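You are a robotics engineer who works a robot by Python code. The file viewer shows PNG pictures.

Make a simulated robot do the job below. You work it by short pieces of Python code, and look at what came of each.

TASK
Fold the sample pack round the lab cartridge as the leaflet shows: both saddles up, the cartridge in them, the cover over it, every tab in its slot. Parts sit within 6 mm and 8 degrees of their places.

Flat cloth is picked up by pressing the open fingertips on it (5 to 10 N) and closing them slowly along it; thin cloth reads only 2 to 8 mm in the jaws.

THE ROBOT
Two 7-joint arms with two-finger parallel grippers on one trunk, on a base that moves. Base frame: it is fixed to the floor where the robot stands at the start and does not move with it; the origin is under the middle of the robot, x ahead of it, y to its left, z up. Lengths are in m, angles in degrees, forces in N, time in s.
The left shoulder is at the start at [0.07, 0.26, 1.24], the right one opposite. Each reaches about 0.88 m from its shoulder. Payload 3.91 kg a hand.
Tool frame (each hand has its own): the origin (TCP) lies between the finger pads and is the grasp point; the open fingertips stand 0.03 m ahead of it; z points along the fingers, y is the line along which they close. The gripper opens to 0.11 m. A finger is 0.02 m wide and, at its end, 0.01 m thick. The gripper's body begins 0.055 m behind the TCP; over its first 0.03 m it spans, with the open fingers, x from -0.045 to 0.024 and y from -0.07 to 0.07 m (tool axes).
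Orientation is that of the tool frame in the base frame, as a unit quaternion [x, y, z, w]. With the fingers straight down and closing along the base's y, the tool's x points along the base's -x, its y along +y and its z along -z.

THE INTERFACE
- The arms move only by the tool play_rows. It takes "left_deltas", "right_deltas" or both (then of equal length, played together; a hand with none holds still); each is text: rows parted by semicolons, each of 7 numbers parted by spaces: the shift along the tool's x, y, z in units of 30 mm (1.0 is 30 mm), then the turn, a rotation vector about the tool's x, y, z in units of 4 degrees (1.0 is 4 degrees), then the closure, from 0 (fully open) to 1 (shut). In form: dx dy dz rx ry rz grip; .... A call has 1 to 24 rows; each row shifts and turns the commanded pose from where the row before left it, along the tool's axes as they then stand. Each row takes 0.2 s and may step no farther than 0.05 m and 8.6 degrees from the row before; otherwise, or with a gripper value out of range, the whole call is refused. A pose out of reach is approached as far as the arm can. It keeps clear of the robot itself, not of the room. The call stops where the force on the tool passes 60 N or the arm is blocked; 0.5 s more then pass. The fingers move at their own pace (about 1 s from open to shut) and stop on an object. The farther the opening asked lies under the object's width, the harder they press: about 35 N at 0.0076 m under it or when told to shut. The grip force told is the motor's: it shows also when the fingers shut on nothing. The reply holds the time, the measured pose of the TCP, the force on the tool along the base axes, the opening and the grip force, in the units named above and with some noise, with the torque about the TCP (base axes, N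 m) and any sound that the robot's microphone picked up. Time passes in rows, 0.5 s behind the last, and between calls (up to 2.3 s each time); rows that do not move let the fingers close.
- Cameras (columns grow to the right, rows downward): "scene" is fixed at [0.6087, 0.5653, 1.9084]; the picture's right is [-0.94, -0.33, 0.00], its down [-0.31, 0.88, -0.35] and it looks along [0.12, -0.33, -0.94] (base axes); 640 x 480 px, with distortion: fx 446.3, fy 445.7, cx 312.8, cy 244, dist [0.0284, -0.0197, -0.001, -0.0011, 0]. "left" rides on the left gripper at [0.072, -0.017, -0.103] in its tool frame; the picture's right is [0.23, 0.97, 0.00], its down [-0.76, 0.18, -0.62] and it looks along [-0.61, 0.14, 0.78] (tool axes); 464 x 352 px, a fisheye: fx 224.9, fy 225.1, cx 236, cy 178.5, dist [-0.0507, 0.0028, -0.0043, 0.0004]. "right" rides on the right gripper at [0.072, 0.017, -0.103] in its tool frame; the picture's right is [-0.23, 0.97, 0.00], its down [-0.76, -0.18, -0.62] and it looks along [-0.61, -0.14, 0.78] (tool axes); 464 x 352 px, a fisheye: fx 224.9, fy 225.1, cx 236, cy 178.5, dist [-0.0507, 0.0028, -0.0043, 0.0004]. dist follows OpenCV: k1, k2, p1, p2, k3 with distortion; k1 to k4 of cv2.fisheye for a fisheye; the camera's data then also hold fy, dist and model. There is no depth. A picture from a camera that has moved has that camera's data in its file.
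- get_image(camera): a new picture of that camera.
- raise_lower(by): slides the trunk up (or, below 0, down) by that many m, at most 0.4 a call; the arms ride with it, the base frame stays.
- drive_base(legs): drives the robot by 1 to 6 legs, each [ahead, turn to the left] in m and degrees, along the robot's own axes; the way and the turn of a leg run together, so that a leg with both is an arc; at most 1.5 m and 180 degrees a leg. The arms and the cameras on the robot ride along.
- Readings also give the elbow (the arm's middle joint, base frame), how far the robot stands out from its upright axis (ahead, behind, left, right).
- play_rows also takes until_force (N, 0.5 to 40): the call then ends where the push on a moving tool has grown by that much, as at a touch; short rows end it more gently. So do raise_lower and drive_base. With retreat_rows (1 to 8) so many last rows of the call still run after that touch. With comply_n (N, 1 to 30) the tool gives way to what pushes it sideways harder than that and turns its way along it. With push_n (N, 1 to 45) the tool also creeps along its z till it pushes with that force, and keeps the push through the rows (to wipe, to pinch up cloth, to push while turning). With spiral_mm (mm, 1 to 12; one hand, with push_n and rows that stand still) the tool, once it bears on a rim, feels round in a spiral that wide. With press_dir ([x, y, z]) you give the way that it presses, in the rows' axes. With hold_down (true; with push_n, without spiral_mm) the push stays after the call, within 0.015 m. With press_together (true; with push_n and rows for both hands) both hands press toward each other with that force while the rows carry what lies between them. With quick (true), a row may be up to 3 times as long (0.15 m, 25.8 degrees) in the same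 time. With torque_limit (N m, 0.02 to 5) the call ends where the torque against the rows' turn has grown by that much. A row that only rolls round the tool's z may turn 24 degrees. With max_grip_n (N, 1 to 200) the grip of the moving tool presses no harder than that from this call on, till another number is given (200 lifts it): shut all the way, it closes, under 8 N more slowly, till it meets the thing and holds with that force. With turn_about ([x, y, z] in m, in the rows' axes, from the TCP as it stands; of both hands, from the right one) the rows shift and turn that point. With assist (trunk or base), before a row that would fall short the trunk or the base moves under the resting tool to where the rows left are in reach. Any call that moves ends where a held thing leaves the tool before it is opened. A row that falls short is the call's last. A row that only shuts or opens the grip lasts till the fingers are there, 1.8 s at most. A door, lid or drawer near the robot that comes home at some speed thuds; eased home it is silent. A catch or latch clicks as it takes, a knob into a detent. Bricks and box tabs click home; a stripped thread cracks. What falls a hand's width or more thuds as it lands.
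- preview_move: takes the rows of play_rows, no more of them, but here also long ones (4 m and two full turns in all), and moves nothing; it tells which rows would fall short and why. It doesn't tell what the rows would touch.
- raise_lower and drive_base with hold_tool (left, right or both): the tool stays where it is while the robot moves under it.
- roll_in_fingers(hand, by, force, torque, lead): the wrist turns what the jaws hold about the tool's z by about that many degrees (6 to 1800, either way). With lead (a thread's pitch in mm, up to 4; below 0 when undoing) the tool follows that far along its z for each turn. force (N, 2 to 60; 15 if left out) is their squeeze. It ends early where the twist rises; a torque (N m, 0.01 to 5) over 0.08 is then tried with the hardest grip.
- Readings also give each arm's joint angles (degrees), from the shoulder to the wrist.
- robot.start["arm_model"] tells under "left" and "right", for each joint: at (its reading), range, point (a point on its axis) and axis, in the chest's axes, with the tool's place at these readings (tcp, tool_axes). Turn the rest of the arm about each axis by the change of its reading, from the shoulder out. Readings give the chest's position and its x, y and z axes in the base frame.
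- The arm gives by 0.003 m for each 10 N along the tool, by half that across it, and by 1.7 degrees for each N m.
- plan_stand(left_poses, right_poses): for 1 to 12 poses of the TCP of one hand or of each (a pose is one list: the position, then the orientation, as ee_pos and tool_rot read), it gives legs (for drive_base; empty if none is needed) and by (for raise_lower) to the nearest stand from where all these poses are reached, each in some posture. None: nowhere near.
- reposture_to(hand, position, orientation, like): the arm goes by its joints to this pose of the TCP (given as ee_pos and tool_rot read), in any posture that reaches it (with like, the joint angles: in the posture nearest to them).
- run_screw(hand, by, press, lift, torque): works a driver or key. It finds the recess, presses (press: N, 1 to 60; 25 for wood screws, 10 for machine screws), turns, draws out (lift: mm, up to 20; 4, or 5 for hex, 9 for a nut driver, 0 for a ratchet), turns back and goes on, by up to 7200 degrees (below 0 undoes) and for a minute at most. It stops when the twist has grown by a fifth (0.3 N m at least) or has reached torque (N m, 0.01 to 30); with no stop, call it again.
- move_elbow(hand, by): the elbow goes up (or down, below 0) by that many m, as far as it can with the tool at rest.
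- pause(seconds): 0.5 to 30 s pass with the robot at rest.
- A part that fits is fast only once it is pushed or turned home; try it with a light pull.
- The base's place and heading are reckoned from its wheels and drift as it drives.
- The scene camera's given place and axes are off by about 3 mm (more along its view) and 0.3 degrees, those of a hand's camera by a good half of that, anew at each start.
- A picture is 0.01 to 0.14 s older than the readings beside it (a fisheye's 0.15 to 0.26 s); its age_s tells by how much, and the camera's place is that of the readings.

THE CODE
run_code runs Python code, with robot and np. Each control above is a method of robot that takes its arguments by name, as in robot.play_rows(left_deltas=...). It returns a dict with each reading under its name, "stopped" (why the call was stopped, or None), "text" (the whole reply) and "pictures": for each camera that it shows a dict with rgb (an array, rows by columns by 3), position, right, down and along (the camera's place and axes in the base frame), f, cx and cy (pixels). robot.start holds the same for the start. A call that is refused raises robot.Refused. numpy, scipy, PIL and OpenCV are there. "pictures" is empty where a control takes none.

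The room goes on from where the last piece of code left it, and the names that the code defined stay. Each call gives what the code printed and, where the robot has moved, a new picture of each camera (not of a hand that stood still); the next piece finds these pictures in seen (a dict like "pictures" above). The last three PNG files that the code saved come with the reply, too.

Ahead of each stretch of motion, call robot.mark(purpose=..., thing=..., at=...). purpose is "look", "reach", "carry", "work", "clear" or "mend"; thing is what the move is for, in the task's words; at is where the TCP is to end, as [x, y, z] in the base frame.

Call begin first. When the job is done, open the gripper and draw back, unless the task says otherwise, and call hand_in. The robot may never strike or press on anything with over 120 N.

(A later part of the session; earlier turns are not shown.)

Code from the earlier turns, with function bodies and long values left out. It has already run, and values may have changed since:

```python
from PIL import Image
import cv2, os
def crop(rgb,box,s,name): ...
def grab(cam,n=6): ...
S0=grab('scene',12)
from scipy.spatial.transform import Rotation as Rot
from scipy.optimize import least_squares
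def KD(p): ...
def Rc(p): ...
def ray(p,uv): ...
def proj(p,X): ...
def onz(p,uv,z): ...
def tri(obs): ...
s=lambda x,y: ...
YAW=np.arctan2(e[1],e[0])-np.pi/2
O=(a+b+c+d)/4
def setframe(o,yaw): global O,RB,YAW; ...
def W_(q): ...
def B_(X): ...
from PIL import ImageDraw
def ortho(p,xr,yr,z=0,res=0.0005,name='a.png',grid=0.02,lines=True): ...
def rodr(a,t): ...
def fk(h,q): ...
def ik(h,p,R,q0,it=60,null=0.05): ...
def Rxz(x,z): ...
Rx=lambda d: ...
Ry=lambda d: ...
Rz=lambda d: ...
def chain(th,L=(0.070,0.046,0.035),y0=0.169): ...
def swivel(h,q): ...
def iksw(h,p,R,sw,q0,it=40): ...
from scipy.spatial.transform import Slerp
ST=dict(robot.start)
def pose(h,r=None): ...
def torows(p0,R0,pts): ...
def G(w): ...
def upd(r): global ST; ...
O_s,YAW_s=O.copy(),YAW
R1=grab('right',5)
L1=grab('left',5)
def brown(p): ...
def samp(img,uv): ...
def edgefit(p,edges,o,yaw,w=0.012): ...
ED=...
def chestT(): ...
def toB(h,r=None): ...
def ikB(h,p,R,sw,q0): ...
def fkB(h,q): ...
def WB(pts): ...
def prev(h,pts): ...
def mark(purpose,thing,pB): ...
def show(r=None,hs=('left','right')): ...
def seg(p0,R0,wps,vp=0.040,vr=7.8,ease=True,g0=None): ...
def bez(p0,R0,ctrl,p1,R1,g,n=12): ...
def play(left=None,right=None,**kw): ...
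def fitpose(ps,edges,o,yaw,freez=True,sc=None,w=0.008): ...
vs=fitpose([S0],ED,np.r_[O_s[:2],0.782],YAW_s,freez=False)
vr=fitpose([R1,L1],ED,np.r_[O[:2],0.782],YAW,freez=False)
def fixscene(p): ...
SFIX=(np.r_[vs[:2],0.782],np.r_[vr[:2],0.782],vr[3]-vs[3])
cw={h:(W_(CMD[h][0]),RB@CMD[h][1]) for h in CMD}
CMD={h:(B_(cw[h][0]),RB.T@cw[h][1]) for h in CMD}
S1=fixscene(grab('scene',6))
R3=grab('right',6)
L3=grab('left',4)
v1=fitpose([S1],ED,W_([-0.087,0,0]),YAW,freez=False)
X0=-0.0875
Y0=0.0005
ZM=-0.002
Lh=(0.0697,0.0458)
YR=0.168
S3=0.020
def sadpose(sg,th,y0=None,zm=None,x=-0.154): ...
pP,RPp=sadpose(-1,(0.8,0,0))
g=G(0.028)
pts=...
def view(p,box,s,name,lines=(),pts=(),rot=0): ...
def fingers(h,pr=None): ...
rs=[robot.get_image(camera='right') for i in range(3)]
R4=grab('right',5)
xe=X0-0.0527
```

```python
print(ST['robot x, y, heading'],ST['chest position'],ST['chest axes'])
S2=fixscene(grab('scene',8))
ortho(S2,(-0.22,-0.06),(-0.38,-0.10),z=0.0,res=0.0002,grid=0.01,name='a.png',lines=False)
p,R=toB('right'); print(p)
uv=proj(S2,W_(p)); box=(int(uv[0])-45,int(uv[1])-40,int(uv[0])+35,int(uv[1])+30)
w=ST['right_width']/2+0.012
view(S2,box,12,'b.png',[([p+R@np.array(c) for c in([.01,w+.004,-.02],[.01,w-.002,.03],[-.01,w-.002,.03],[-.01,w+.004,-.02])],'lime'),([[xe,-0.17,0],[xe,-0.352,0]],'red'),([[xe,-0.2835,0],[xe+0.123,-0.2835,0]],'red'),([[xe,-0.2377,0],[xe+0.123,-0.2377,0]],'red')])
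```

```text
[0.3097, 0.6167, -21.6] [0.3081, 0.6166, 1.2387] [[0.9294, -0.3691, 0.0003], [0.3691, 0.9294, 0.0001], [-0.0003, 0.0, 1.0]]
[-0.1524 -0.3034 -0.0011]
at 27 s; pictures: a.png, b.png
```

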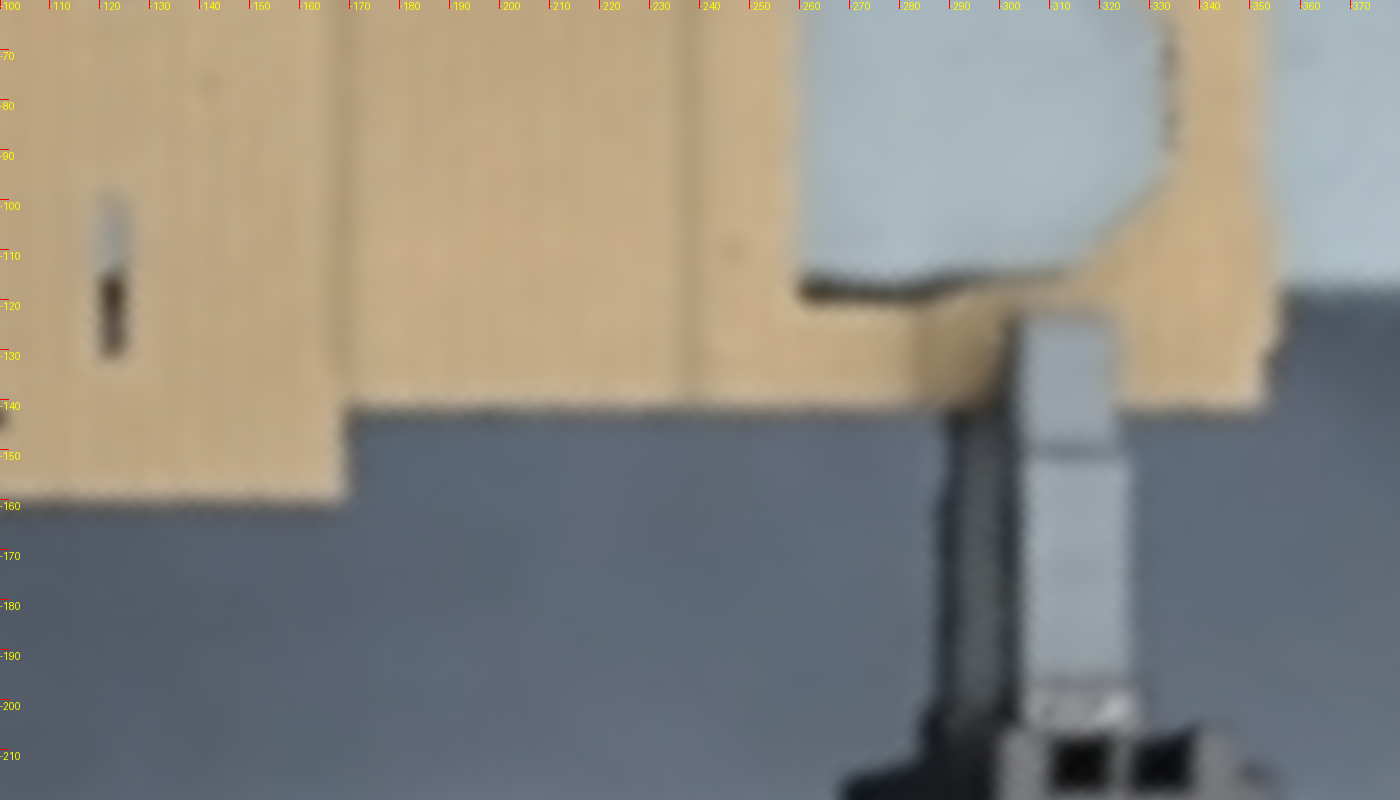

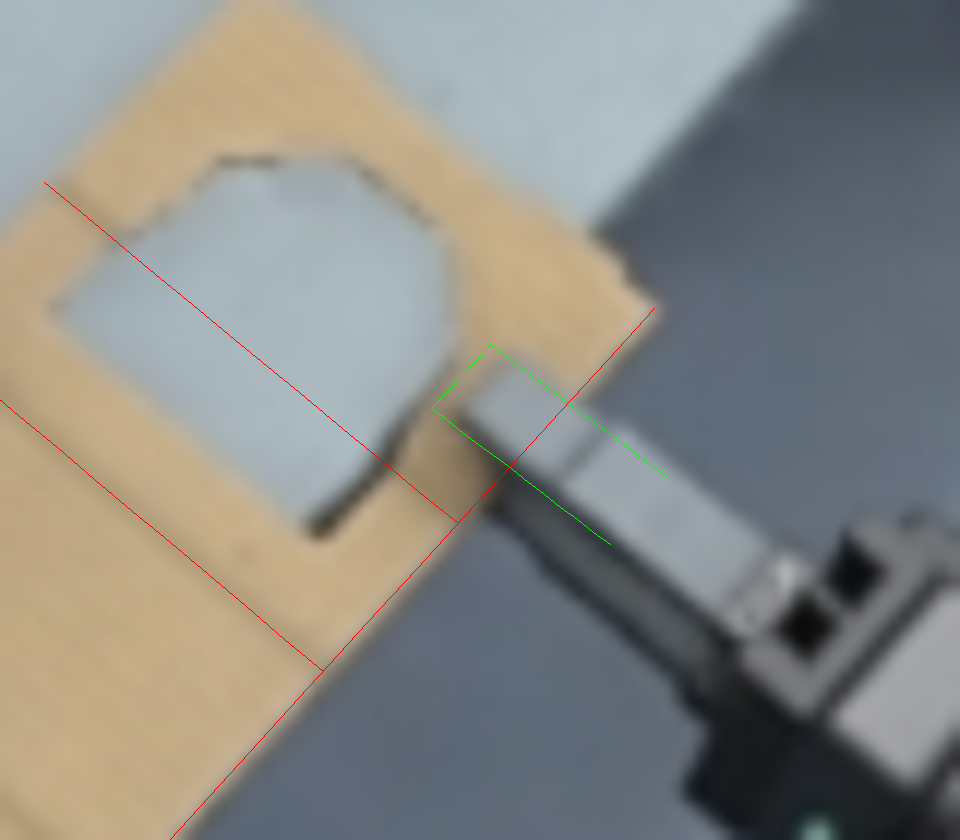

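```python
Y0=0.003; S3=0.0215; ZM=-0.001; XS=-0.1515
from scipy.interpolate import PchipInterpolator
KEY=np.array([(0.5,0,0),(10,10,6),(32,22,11),(62,30,15),(86,42,22),(90,62,36),(90,76,58),(90,80,82),(90,80,100)],float)
tot=KEY.sum(1); thf=PchipInterpolator(tot,KEY)
pP,RPp=sadpose(-1,KEY[0],x=XS); print(pP)
mark('reach','right saddle',pP)
r=play(right=[(pP,RPp,G(0.02)),(pP,RPp,G(0.01)),(pP,RPp,1),(pP,RPp,1)]); show(hs=['right'])
if 0.0005<ST['right_width']<0.005 or True:
    A1=[3,8,14]+list(np.linspace(21,128,15))+[132]
    mark('work','right saddle',sadpose(-1,thf(132),x=XS)[0])
    r=play(right=[sadpose(-1,thf(a),x=XS)+(1,) for a in A1]); show()
```

```text
[-0.1515 -0.302   0.0002]
right cmd-meas mm [-1.1  1.1  1.3] deg [ 0.08 -0.    0.07]
right p [-150.4 -303.1   -1.1] x [ 0.001  1.    -0.01 ] z [ 1.    -0.001 -0.   ] w 0.0016 gf 35.0 F [0.5 0.8 2.8] T [ 0.08 -0.01 -0.04] q [-20.7, 2.5, 7.7, 98.7, -5.7, 12.1, 93.3]
t 27.8 stopped None chest z 1.2387 ["right joints allow a turn about the tool's z of: [90.0, -290.0]"]
right cmd-meas mm [-0.3  2.3 -0.8] deg [0.29 0.06 0.13]
left p [-68.5  48.8  31.6] x [-0.866 -0.003 -0.5  ] z [ 0.5    0.002 -0.866] w 0.0799 gf 0.1 F [2.4 0.  6.5] T [-0.07 -0.08  0.02] q [73.6, 5.0, -104.8, 90.2, -69.9, -46.3, 172.4]
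right p [-151.2 -147.2  125.3] x [-0.001 -0.689 -0.724] z [ 1.    -0.002  0.001] w 0.0016 gf 34.9 F [-1.6 -0.   4.5] T [-0.04  0.05 -0.17] q [-21.7, -6.2, -18.4, 121.2, 15.8, -8.3, -58.5]
t 32.0 stopped None chest z 1.2374 ["right joints allow a turn about the tool's z of: [40.0, -120.0]"]
at 32 s; pictures: scene, right
```

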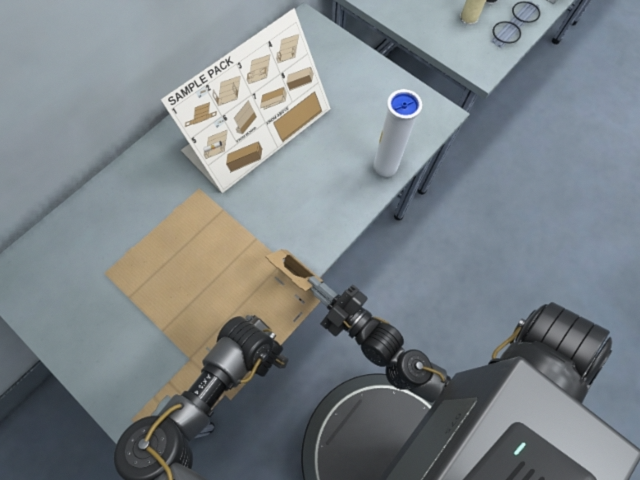

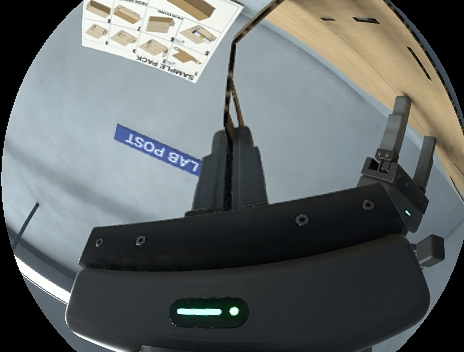

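```python
def onx(p,uv,x):
    d=ray(p,uv)@RB; c=B_(p['position']); return c+d*np.asarray((x-c[0])/d[...,0])[...,None]
def sideview(p,x,yr,zr,res=0.0002,name='a.png',lines=(),grid=0.01):
    ys=np.arange(yr[1],yr[0],-res); zs=np.arange(zr[1],zr[0],-res)
    Z,Y=np.meshgrid(zs,ys,indexing='ij'); uv=proj(p,W_(np.stack([np.full_like(Y,x),Y,Z],-1))).astype(np.float32)
    I=Image.fromarray(cv2.remap(p['rgb'],uv[...,0],uv[...,1],cv2.INTER_CUBIC)); dr=ImageDraw.Draw(I,'RGBA')
    for z in np.arange(np.ceil(zr[0]/grid)*grid,zr[1],grid):
        v=(zr[1]-z)/res; dr.line([(0,v),(I.width,v)],fill=(255,0,0,40)); dr.text((0,v),'%d'%round(z*1000),fill=(255,255,0,255))
    for y in np.arange(np.ceil(yr[0]/grid)*grid,yr[1],grid):
        u=(yr[1]-y)/res; dr.line([(u,0),(u,I.height)],fill=(255,0,0,40)); dr.text((u,0),'%d'%round(y*1000),fill=(255,255,0,255))
    for L,col in lines: dr.line([((yr[1]-y)/res,(zr[1]-z)/res) for y,z in L],fill=col)
    I.save(name)
def chainpts(sg,th):
    a=np.radians(np.cumsum(th));L=np.array(Lh+(0.068,))
    return list(zip(Y0+sg*np.r_[YR-0.06,YR,YR+np.cumsum(L*np.cos(a))],ZM+np.r_[0,0,np.cumsum(L*np.sin(a))]))
R5=grab('right',4); xe=-0.1375
print(thf(132),toB('right')[0])
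sideview(R5,xe,(-0.22,-0.06),(-0.02,0.18),lines=[(chainpts(-1,thf(132)),'lime')])
```

```text
[78.588  36.21   18.4881] [-0.1512 -0.1472  0.1253]
at 32 s; pictures: a.png
```

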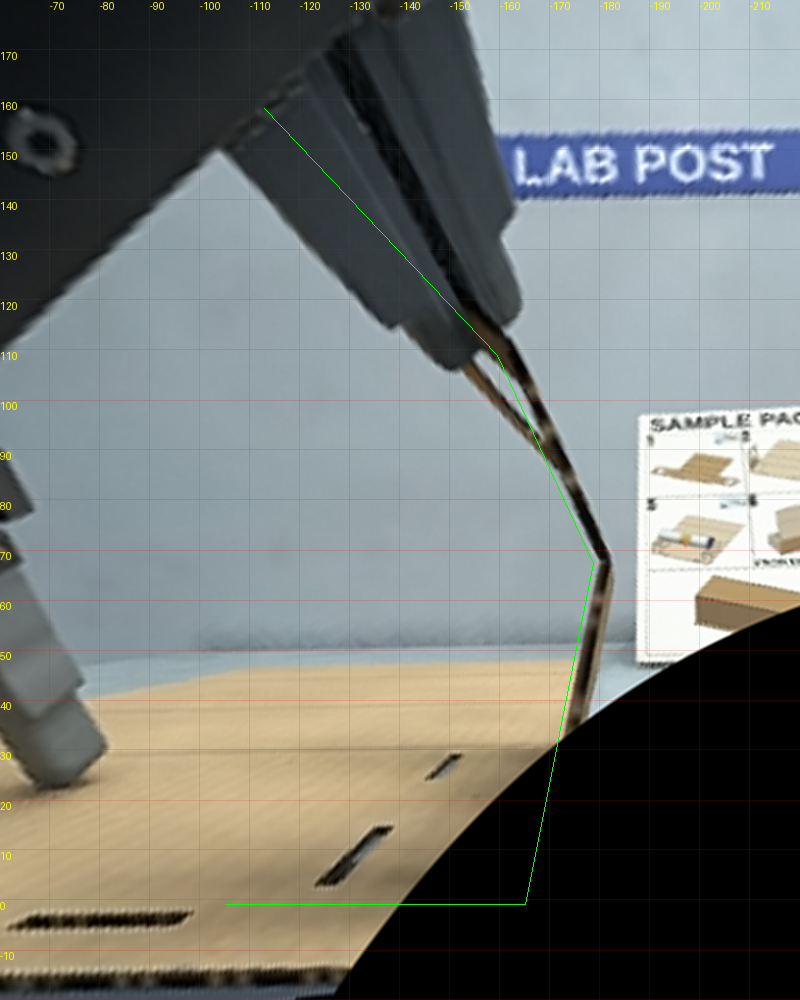

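```python
A2=[136]+list(np.linspace(143,262,17))+[267,270]
pts=[sadpose(-1,thf(a),x=XS)+(1,) for a in A2]
t_=prev('right',pts); print(t_)
if t_.startswith('every'):
    mark('work','right saddle',pts[-1][0])
    r=play(right=pts); show()
    R6=grab('right',5)
    sideview(R6,xe,(-0.20,-0.06),(-0.02,0.10),res=0.00015,lines=[(chainpts(-1,thf(270)),'lime')])
    crop(R6['rgb'],(120,0,340,220),5,'b.png')
```

```text
every row is in reach
right cmd-meas mm [0.9 1.6 0.7] deg [ 0.   -0.   -0.08]
left p [-69.3  48.4  32.6] x [-0.863 -0.005 -0.505] z [ 0.505  0.003 -0.863] w 0.0799 gf 0.1 F [ 0.5 -1.6  8.3] T [-0.03 -0.06  0.16] q [73.4, 5.1, -104.9, 90.5, -69.7, -46.8, 172.5]
right p [-152.4 -121.5   54.5] x [-0. -0.  1.] z [ 1.     0.001 -0.   ] w 0.0016 gf 35.0 F [-0.9  0.8  0.3] T [ 0.01  0.07 -0.05] q [6.5, 18.5, -75.4, 101.5, 75.6, -9.5, -172.5]
t 36.6 stopped None chest z 1.2379 ["right joints allow a turn about the tool's z of: [360.0, 0.0]"]
at 37 s; pictures: scene, right, a.png, b.png
```

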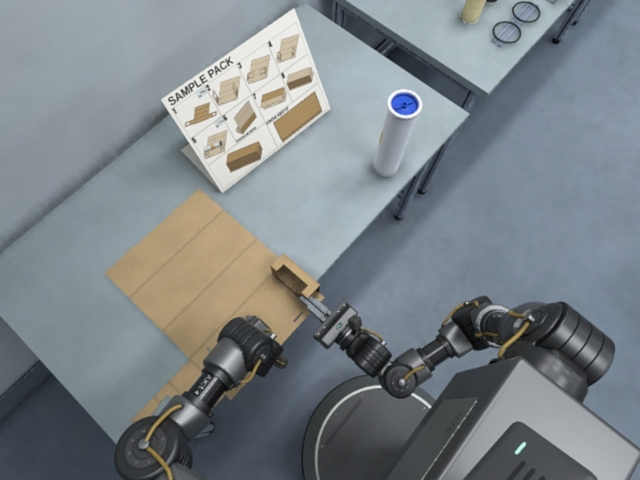

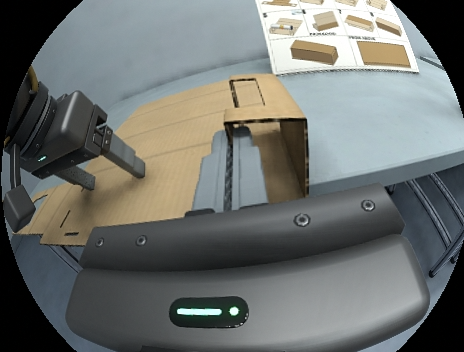

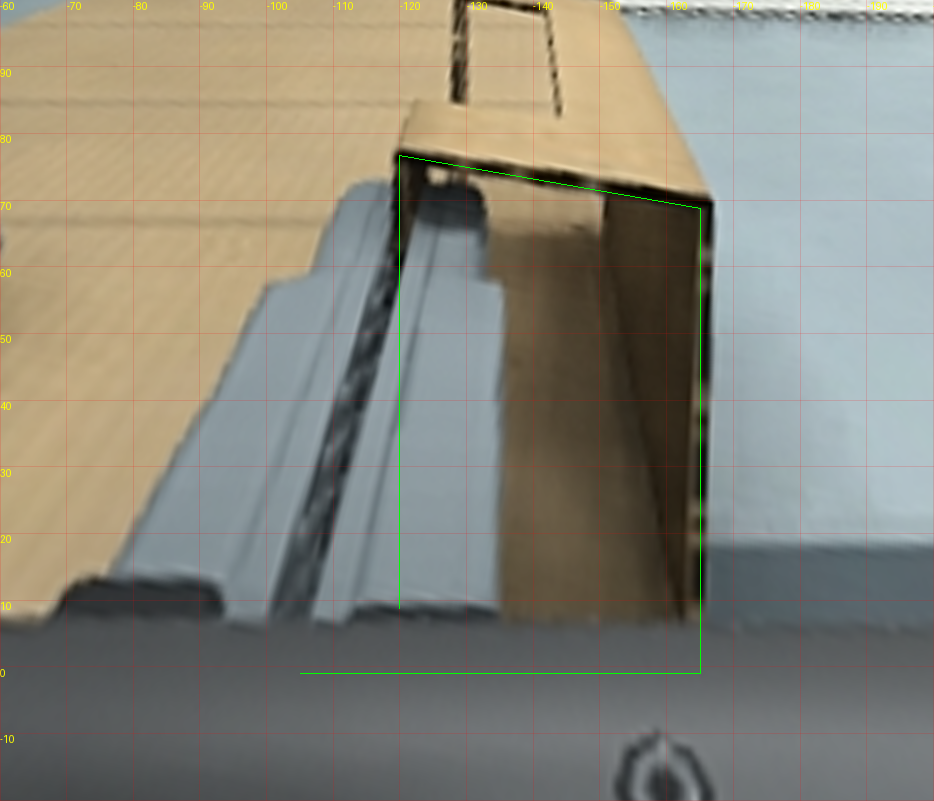

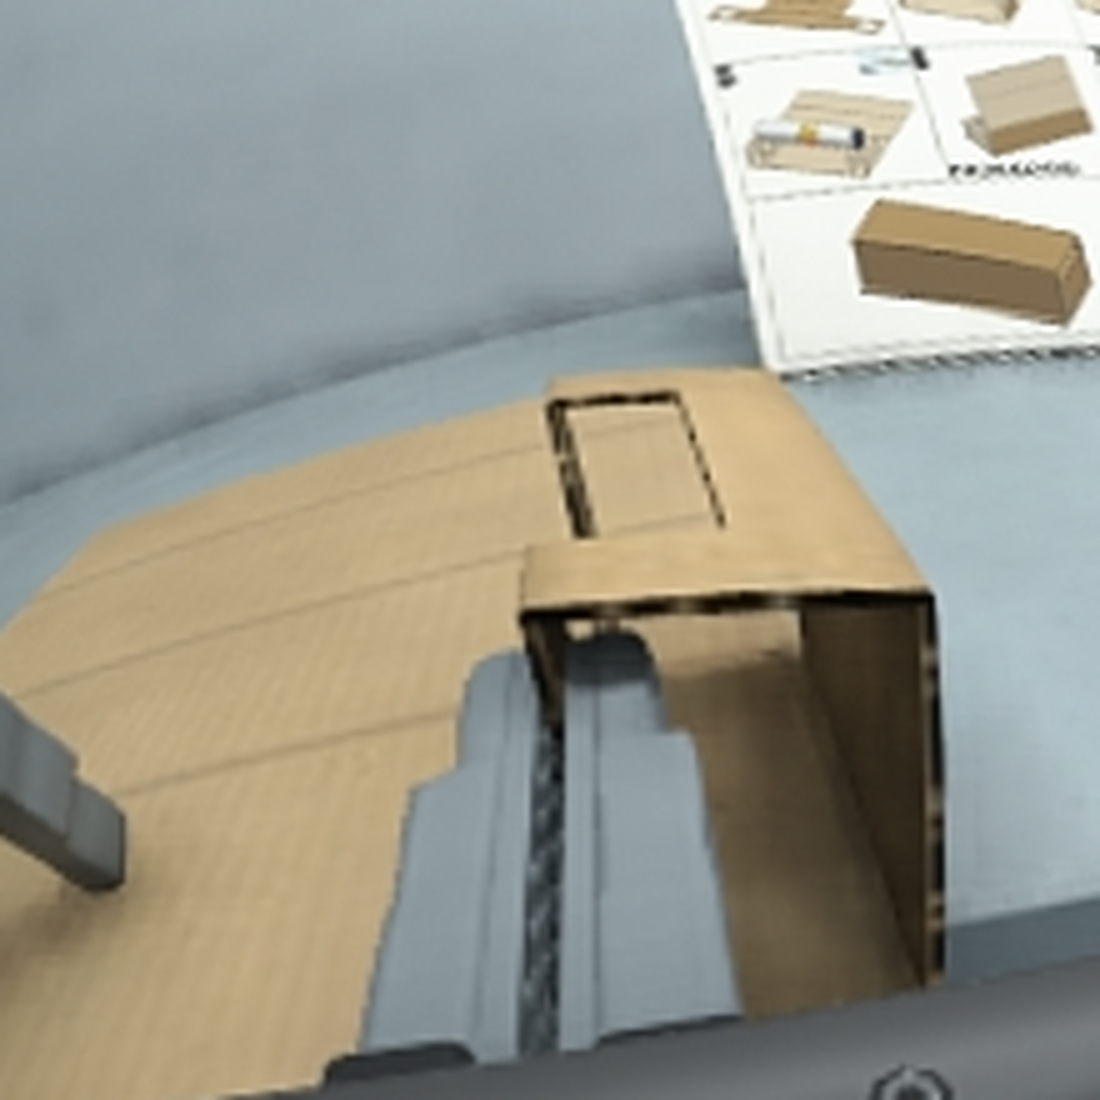

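```python
L4=grab('left',8); S3_=fixscene(grab('scene',10))
crop(L4['rgb'],(0,50,130,180),8,'a.png')
ortho(S3_,(-0.17,0.0),(-0.20,-0.05),z=0.0,res=0.00017,grid=0.01,name='b.png',lines=False)
v=fitpose([S3_],[e for e in ED if e[1]>-170 and e[3]>-170 and abs(e[0]+72.5)<1 or e[0]==80],W_([-0.0875,0,0]),YAW,freez=False,sc=0.9953); print(B_(v[:3]),np.degrees(v[3]-YAW))
```

```text
32 rms mm 0.19 [0.8215 0.3956 0.782 ] -22.63 1.0
[-0.0461 -0.0004  0.    ] -0.2191874960981229
at 37 s; pictures: a.png, b.png
```

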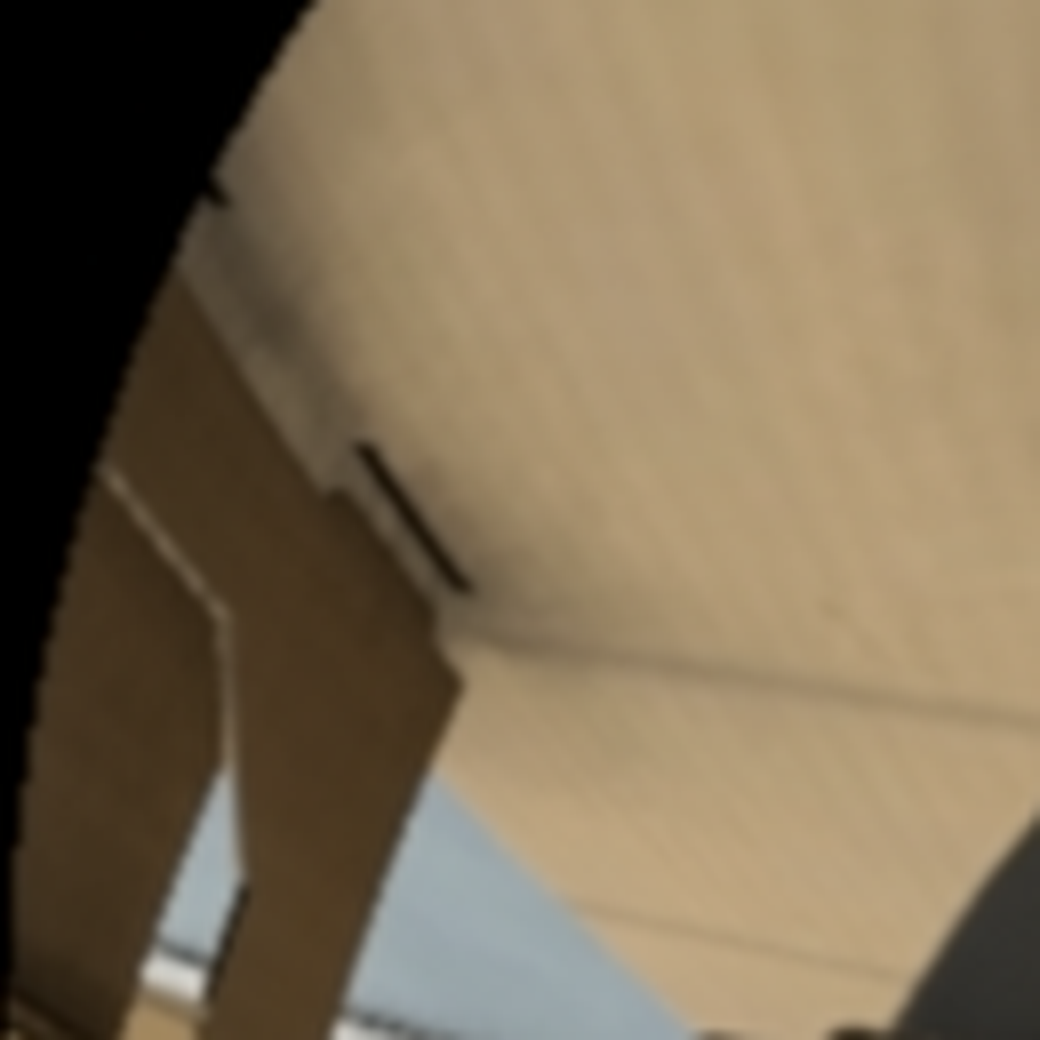

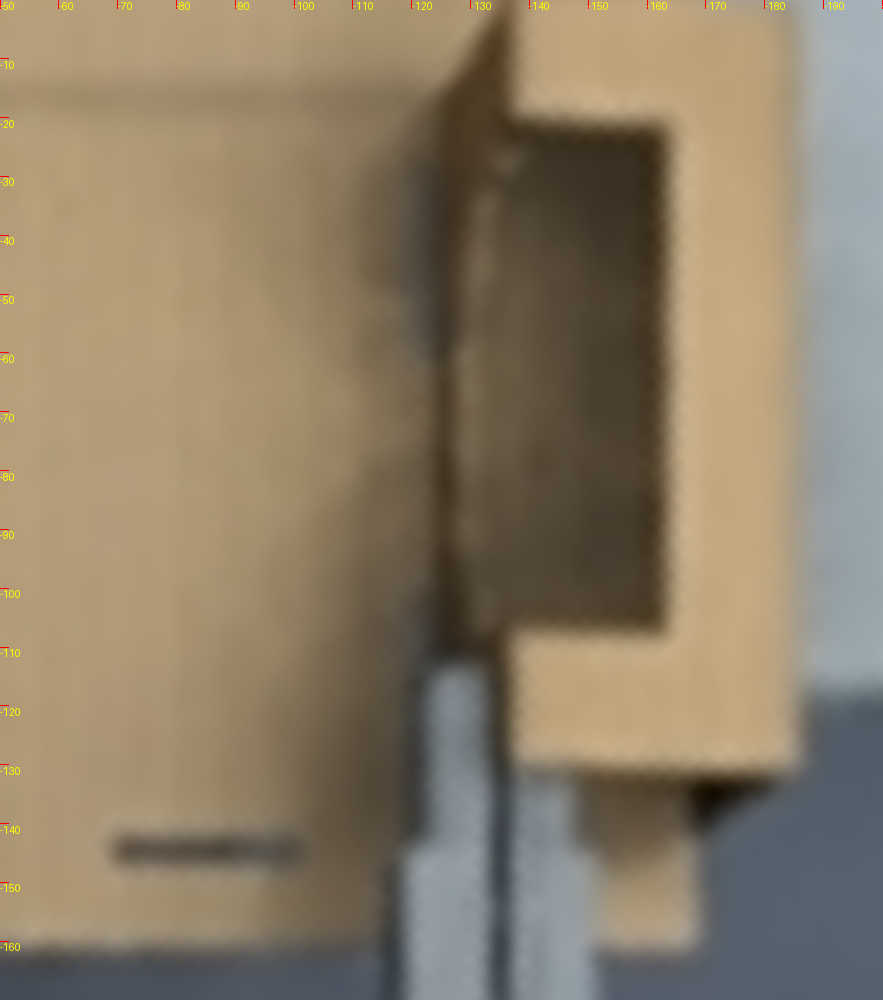

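```python
p,R=CMD['right']
mark('work','right saddle',p+[0,0.0017,-0.009])
pts=[(p+[0,0.0017,-0.001],R,1)]+[(p+[0,0.0017,-0.001-0.0015*k],R,1) for k in range(1,9)]
r=play(right=pts,until_force=12); show()
R6=grab('right',5)
sideview(R6,xe,(-0.20,-0.06),(-0.02,0.10),res=0.00015,lines=[(chainpts(-1,(90,90,90)),'lime')])
L4=grab('left',8);crop(L4['rgb'],(0,50,130,180),8,'b.png')
```

```text
right cmd-meas mm [0. 0. 0.] deg [0. 0. 0.]
left p [-69.4  48.5  32.6] x [-0.864 -0.001 -0.504] z [ 0.504 -0.    -0.864] w 0.0799 gf 0.0 F [0.7 0.5 6.5] T [-0.01 -0.07  0.11] q [73.5, 5.1, -104.8, 90.5, -69.9, -46.6, 172.4]
right p [-152.  -119.1   48.1] x [-0.001  0.01   1.   ] z [ 1.    -0.     0.001] w 0.0016 gf 35.2 F [-1.7  2.1  4.1] T [-0.11  0.18  0.02] q [4.9, 17.6, -72.8, 100.1, 73.0, -8.0, -172.6]
t 39.1 stopped stopped in row 9 (right hand): the force on the tool changed by as much as was asked; the commanded pose now lies on the row's line, as far along as the tool got chest z 1.2372 ["right joints allow a turn about the tool's z of: [360.0, 0.0]", 'heard: click, click', "stopped in row 9 (right hand): the force on the tool changed by as much as was asked; the commanded pose now lies on the row's line, as far along as the tool got"]
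at 39 s; pictures: scene, right, a.png, b.png
```

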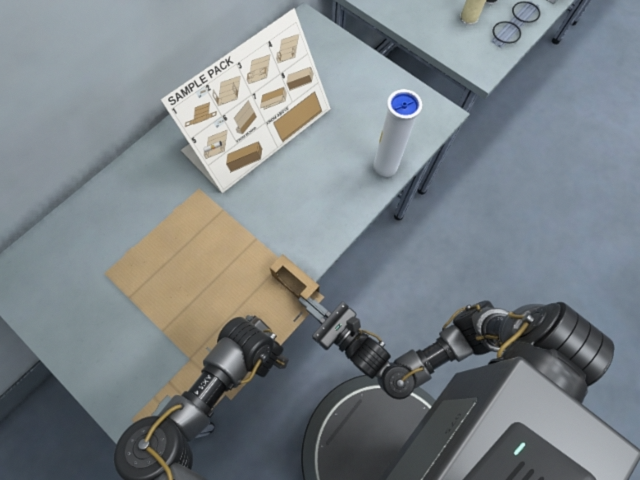

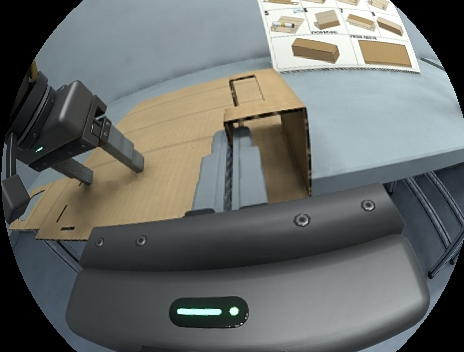

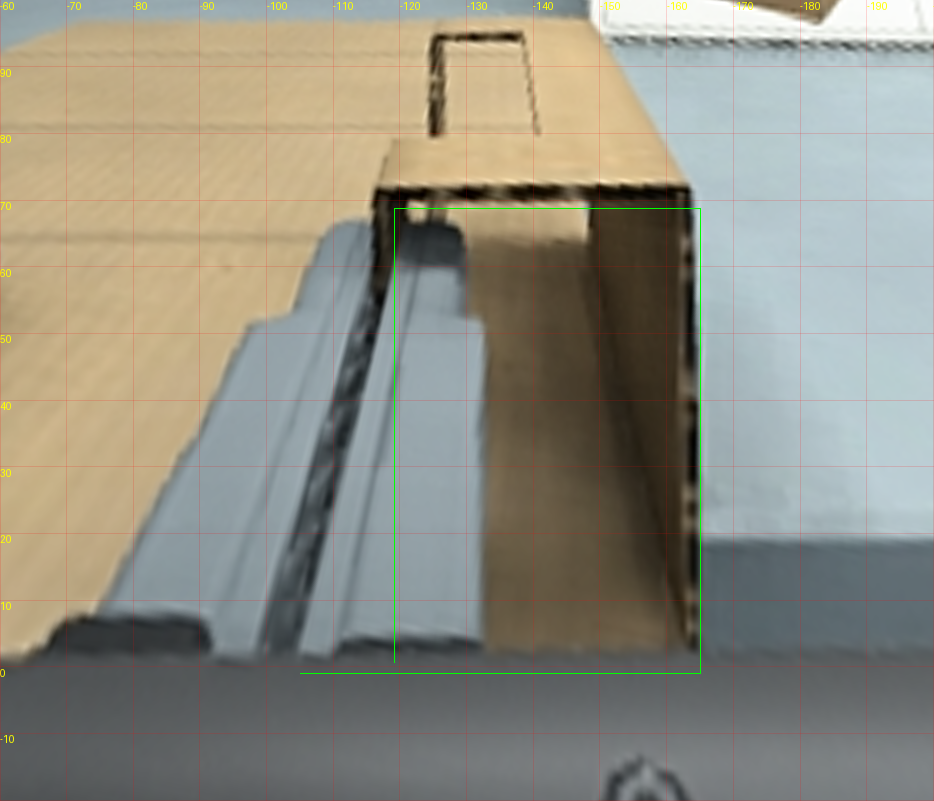

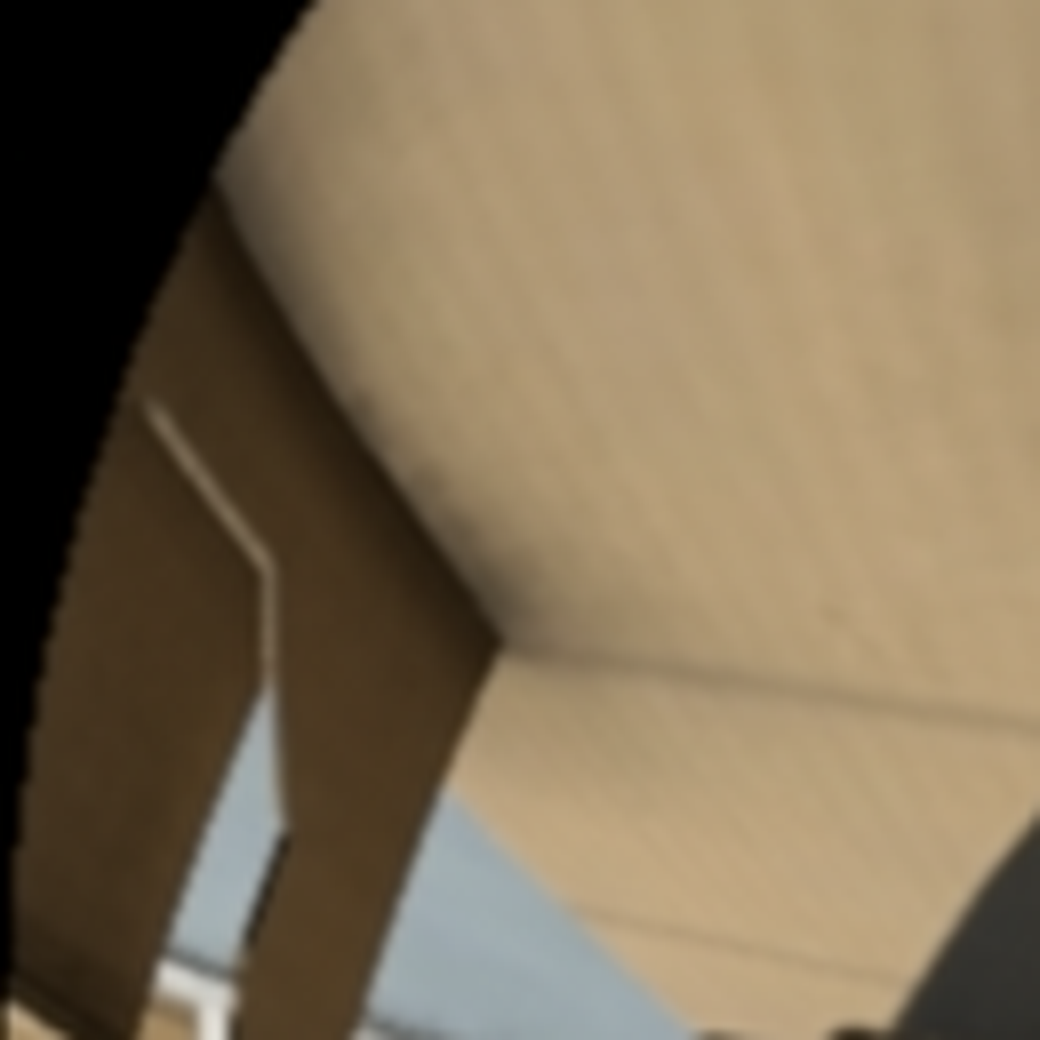

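```python
S4=fixscene(grab('scene',8)); L4=grab('left',5)
ortho(L4,(-0.2,0.05),(-0.05,0.38),res=0.0003,grid=0.02,name='a.png')
CMD['left']=toB('left')
Y0=0.001; S3=0.0215; XS=-0.151
pP,RPl=sadpose(1,KEY[0],x=XS); print(pP)
g=G(0.028)
p0,R0=CMD['left']
wl=[(p0+[-0.003,0.002,0.02],R0,G(0.07))]+bez(p0+[-0.003,0.002,0.02],R0,[p0+[-0.05,0.08,0.07],pP+[-0.08,-0.01,0.05]],pP+[-0.035,0,0],RPl,g,n=8)
roll=[sadpose(1,thf(a),x=XS)+(1,) for a in np.linspace(1,270,12)]
print(prev('left',wl+roll))
```

```text
[-0.151   0.306   0.0002]
left hand would fall short: row 4 (row 4: the arm can't take that pose from this posture; short by 0.031 m and 9.0 degrees; another posture of the arm reaches the last pose; with assist the robot looks for a place from which the rows are in reach)
at 39 s; pictures: scene, a.png
```

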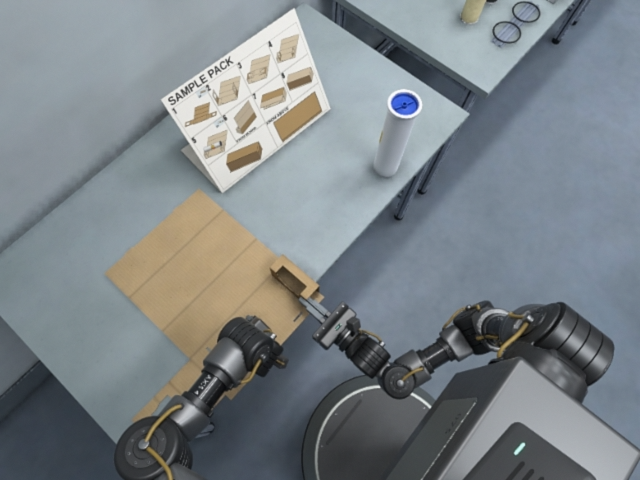

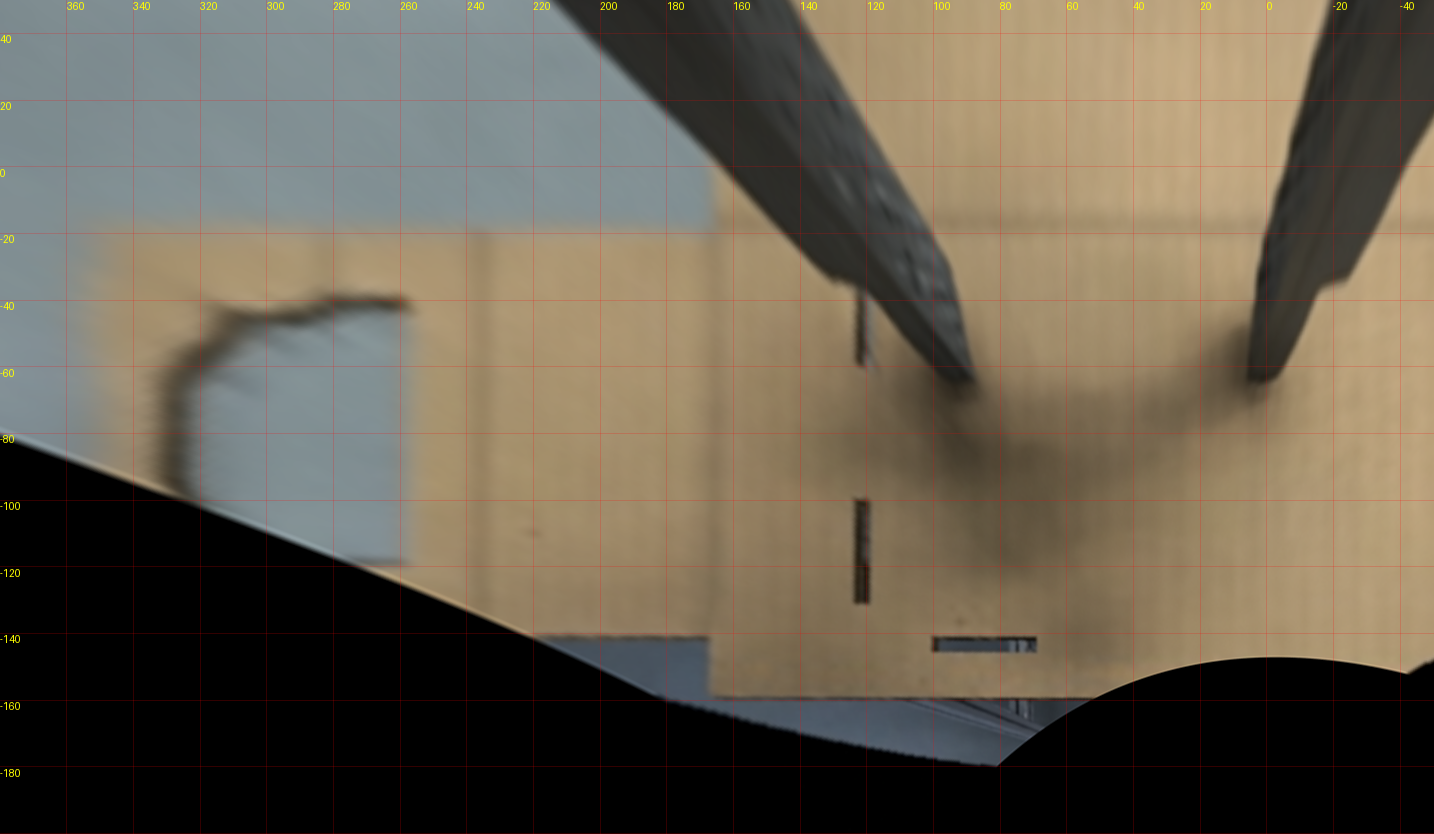

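```python
pE=pP+[-0.04,0,0.002]
q0=np.array(ST['left_joint angles'])
qa,e=ikB('left',p0+[-0.003,0.002,0.025],R0,swivel('left',q0),q0)
for sw in (20,45):
    q1,e=ikB('left',pE,RPl,sw,[-5,17,-17,85,19,10,109]); print(qa.round(),q1.round())
    for u in np.linspace(0,1,7):
        p,R,P=fkB('left',qa+(q1-qa)*u); print(p.round(3),R[:,2].round(2),R[:,0].round(2))
def jblend(h,qa,q1,pa,p1,bump,g,n=8):
    out=[]
    for u in np.linspace(0,1,n+1)[1:]:
        _,R,_=fkB(h,qa+(q1-qa)*u); out.append((pa+(p1-pa)*u+np.array(bump)*4*u*(1-u),R,g))
    return out
pa=p0+[-0.003,0.002,0.025]
q1,e=ikB('left',pE,RPl,30,[-5,17,-17,85,19,10,109])
wl=[(pa,R0,G(0.07))]+jblend('left',qa,q1,pa,pE,[-0.03,0,0.04],g)
wl[-1]=(pE,RPl,g)
print(prev('left',wl+roll))
```

```text
[  76.    5. -103.   94.  -75.  -45.  177.] [-26.   9.  -5. 103.   8.  13.  97.]
[-0.072  0.051  0.058] [ 0.5  -0.   -0.86] [-0.86 -0.   -0.5 ]
[-0.178 -0.072  0.03 ] [ 0.15 -0.42 -0.89] [-0.99 -0.08 -0.13]
[-0.22  -0.151  0.072] [ 0.01 -0.79 -0.61] [-0.98 -0.12  0.13]
[-0.188 -0.152  0.118] [ 0.18 -0.96 -0.23] [-0.93 -0.24  0.27]
[-0.128 -0.062  0.113] [ 0.55 -0.83  0.01] [-0.79 -0.52  0.34]
[-0.115  0.105  0.057] [ 0.88 -0.47  0.05] [-0.46 -0.84  0.28]
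[-0.191  0.306  0.002] [ 1. -0. -0.] [-0.   -1.   -0.01]
[  76.    5. -103.   94.  -75.  -45.  177.] [-19.  26. -32. 101.  39.   9. 109.]
[-0.072  0.051  0.058] [ 0.5  -0.   -0.86] [-0.86 -0.   -0.5 ]
[-0.165 -0.046  0.01 ] [ 0.2 -0.4 -0.9] [-0.98 -0.16 -0.14]
[-0.201 -0.111  0.025] [ 0.11 -0.74 -0.66] [-0.95 -0.27  0.15]
[-0.178 -0.107  0.049] [ 0.29 -0.89 -0.35] [-0.86 -0.4   0.31]
[-0.137 -0.022  0.045] [ 0.63 -0.77 -0.14] [-0.69 -0.63  0.35]
[-0.132  0.128  0.017] [ 0.9  -0.42 -0.06] [-0.4  -0.88  0.26]
[-0.191  0.306  0.002] [ 1. -0. -0.] [-0.   -1.   -0.01]
every row is in reach
at 39 s; pictures: scene
```

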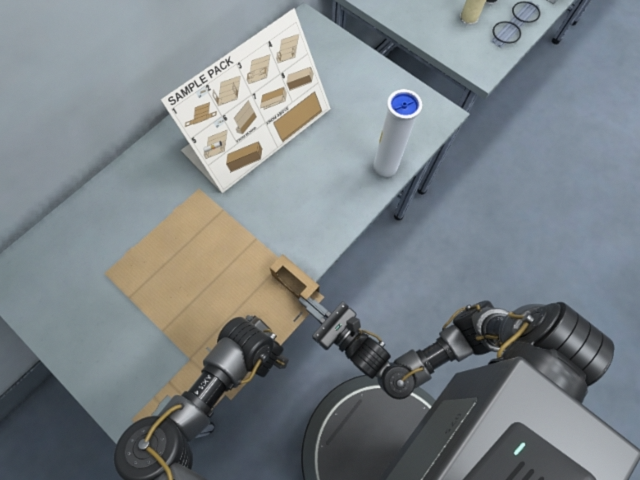

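```python
def cand(yw,pw,n=9):
    out=[(pa,R0,G(0.07))]; sl=Slerp([0,1],Rot.from_matrix([R0,RPl]))
    C=np.array([pa,pa+[-0.02,0.08,0.05],pE+[-0.04,-0.02,0.06],pE])
    for u in np.linspace(0,1,n+1)[1:]:
        D=C.copy()
        while len(D)>1: D=D[:-1]*(1-u)+D[1:]*u
        out.append((D[0],Rz(yw*4*u*(1-u))@sl(min(1,u**pw)).as_matrix(),g))
    return out
for yw,pw in((0,1),(0,0.6),(-15,1),(-15,0.6),(-30,1),(-30,0.6)):
    print(yw,pw,prev('left',cand(yw,pw)+roll)[:170])
```

```text
0 1 every row is in reach
0 0.6 every row is in reach
-15 1 every row is in reach
-15 0.6 every row is in reach
-30 1 every row is in reach
-30 0.6 every row is in reach
at 39 s; pictures: scene
```

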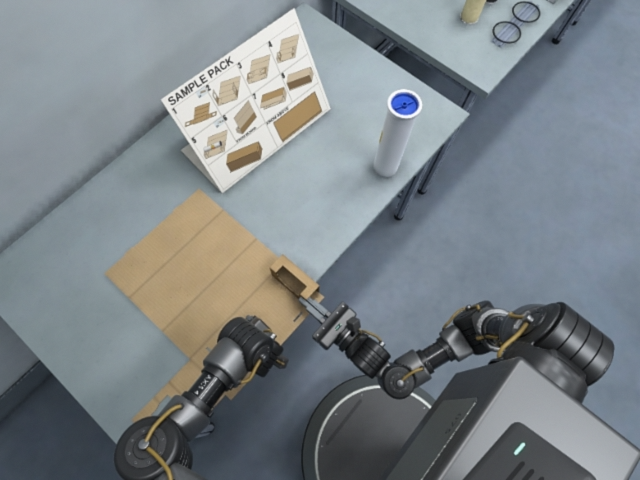

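```python
pts=seg(*CMD['left'],cand(-5,1,n=16),vp=0.035,g0=G(0.08))
t_=prev('left',pts); print(len(pts),t_)
if t_.startswith('every'):
    mark('reach','left saddle',pE)
    r=play(left=pts); show()
    L5=grab('left',5); S5=fixscene(grab('scene',8))
    xe=-0.140
    view(L5,(130,20,310,220),5,'a.png',fingers('left')+[([[xe,0.169,0],[xe,0.353,0]],'red'),([[xe,0.2845,0],[xe+0.123,0.2845,0]],'red'),([[xe,0.2387,0],[xe+0.123,0.2387,0]],'red')],rot=-90)
    ortho(S5,(-0.22,-0.06),(0.10,0.38),z=0.0,res=0.0002,grid=0.01,name='b.png',lines=False)
```

```text
16 every row is in reach
left cmd-meas mm [ 0.3 -1.   3.3] deg [-0.18 -0.43  0.02]
left p [-191.3  307.    -1.1] x [-0.001 -1.    -0.012] z [ 1.    -0.    -0.007] w 0.0276 gf 0.0 F [ 0.5 -0.8 -0.5] T [-0.01 -0.   -0.03] q [0.1, 38.5, -72.8, 96.6, 71.9, -1.9, 121.5]
right p [-149.2 -120.9   47.2] x [-0.006  0.009  1.   ] z [ 1.    -0.     0.006] w 0.0016 gf 35.6 F [-1.   0.9  3.7] T [-0.07 -0.03  0.04] q [4.9, 17.7, -72.8, 99.8, 73.1, -7.5, -172.2]
t 43.0 stopped None chest z 1.2384 ["left joints allow a turn about the tool's z of: [290.0, -50.0]"]
at 43 s; pictures: scene, right, left, a.png, b.png
```

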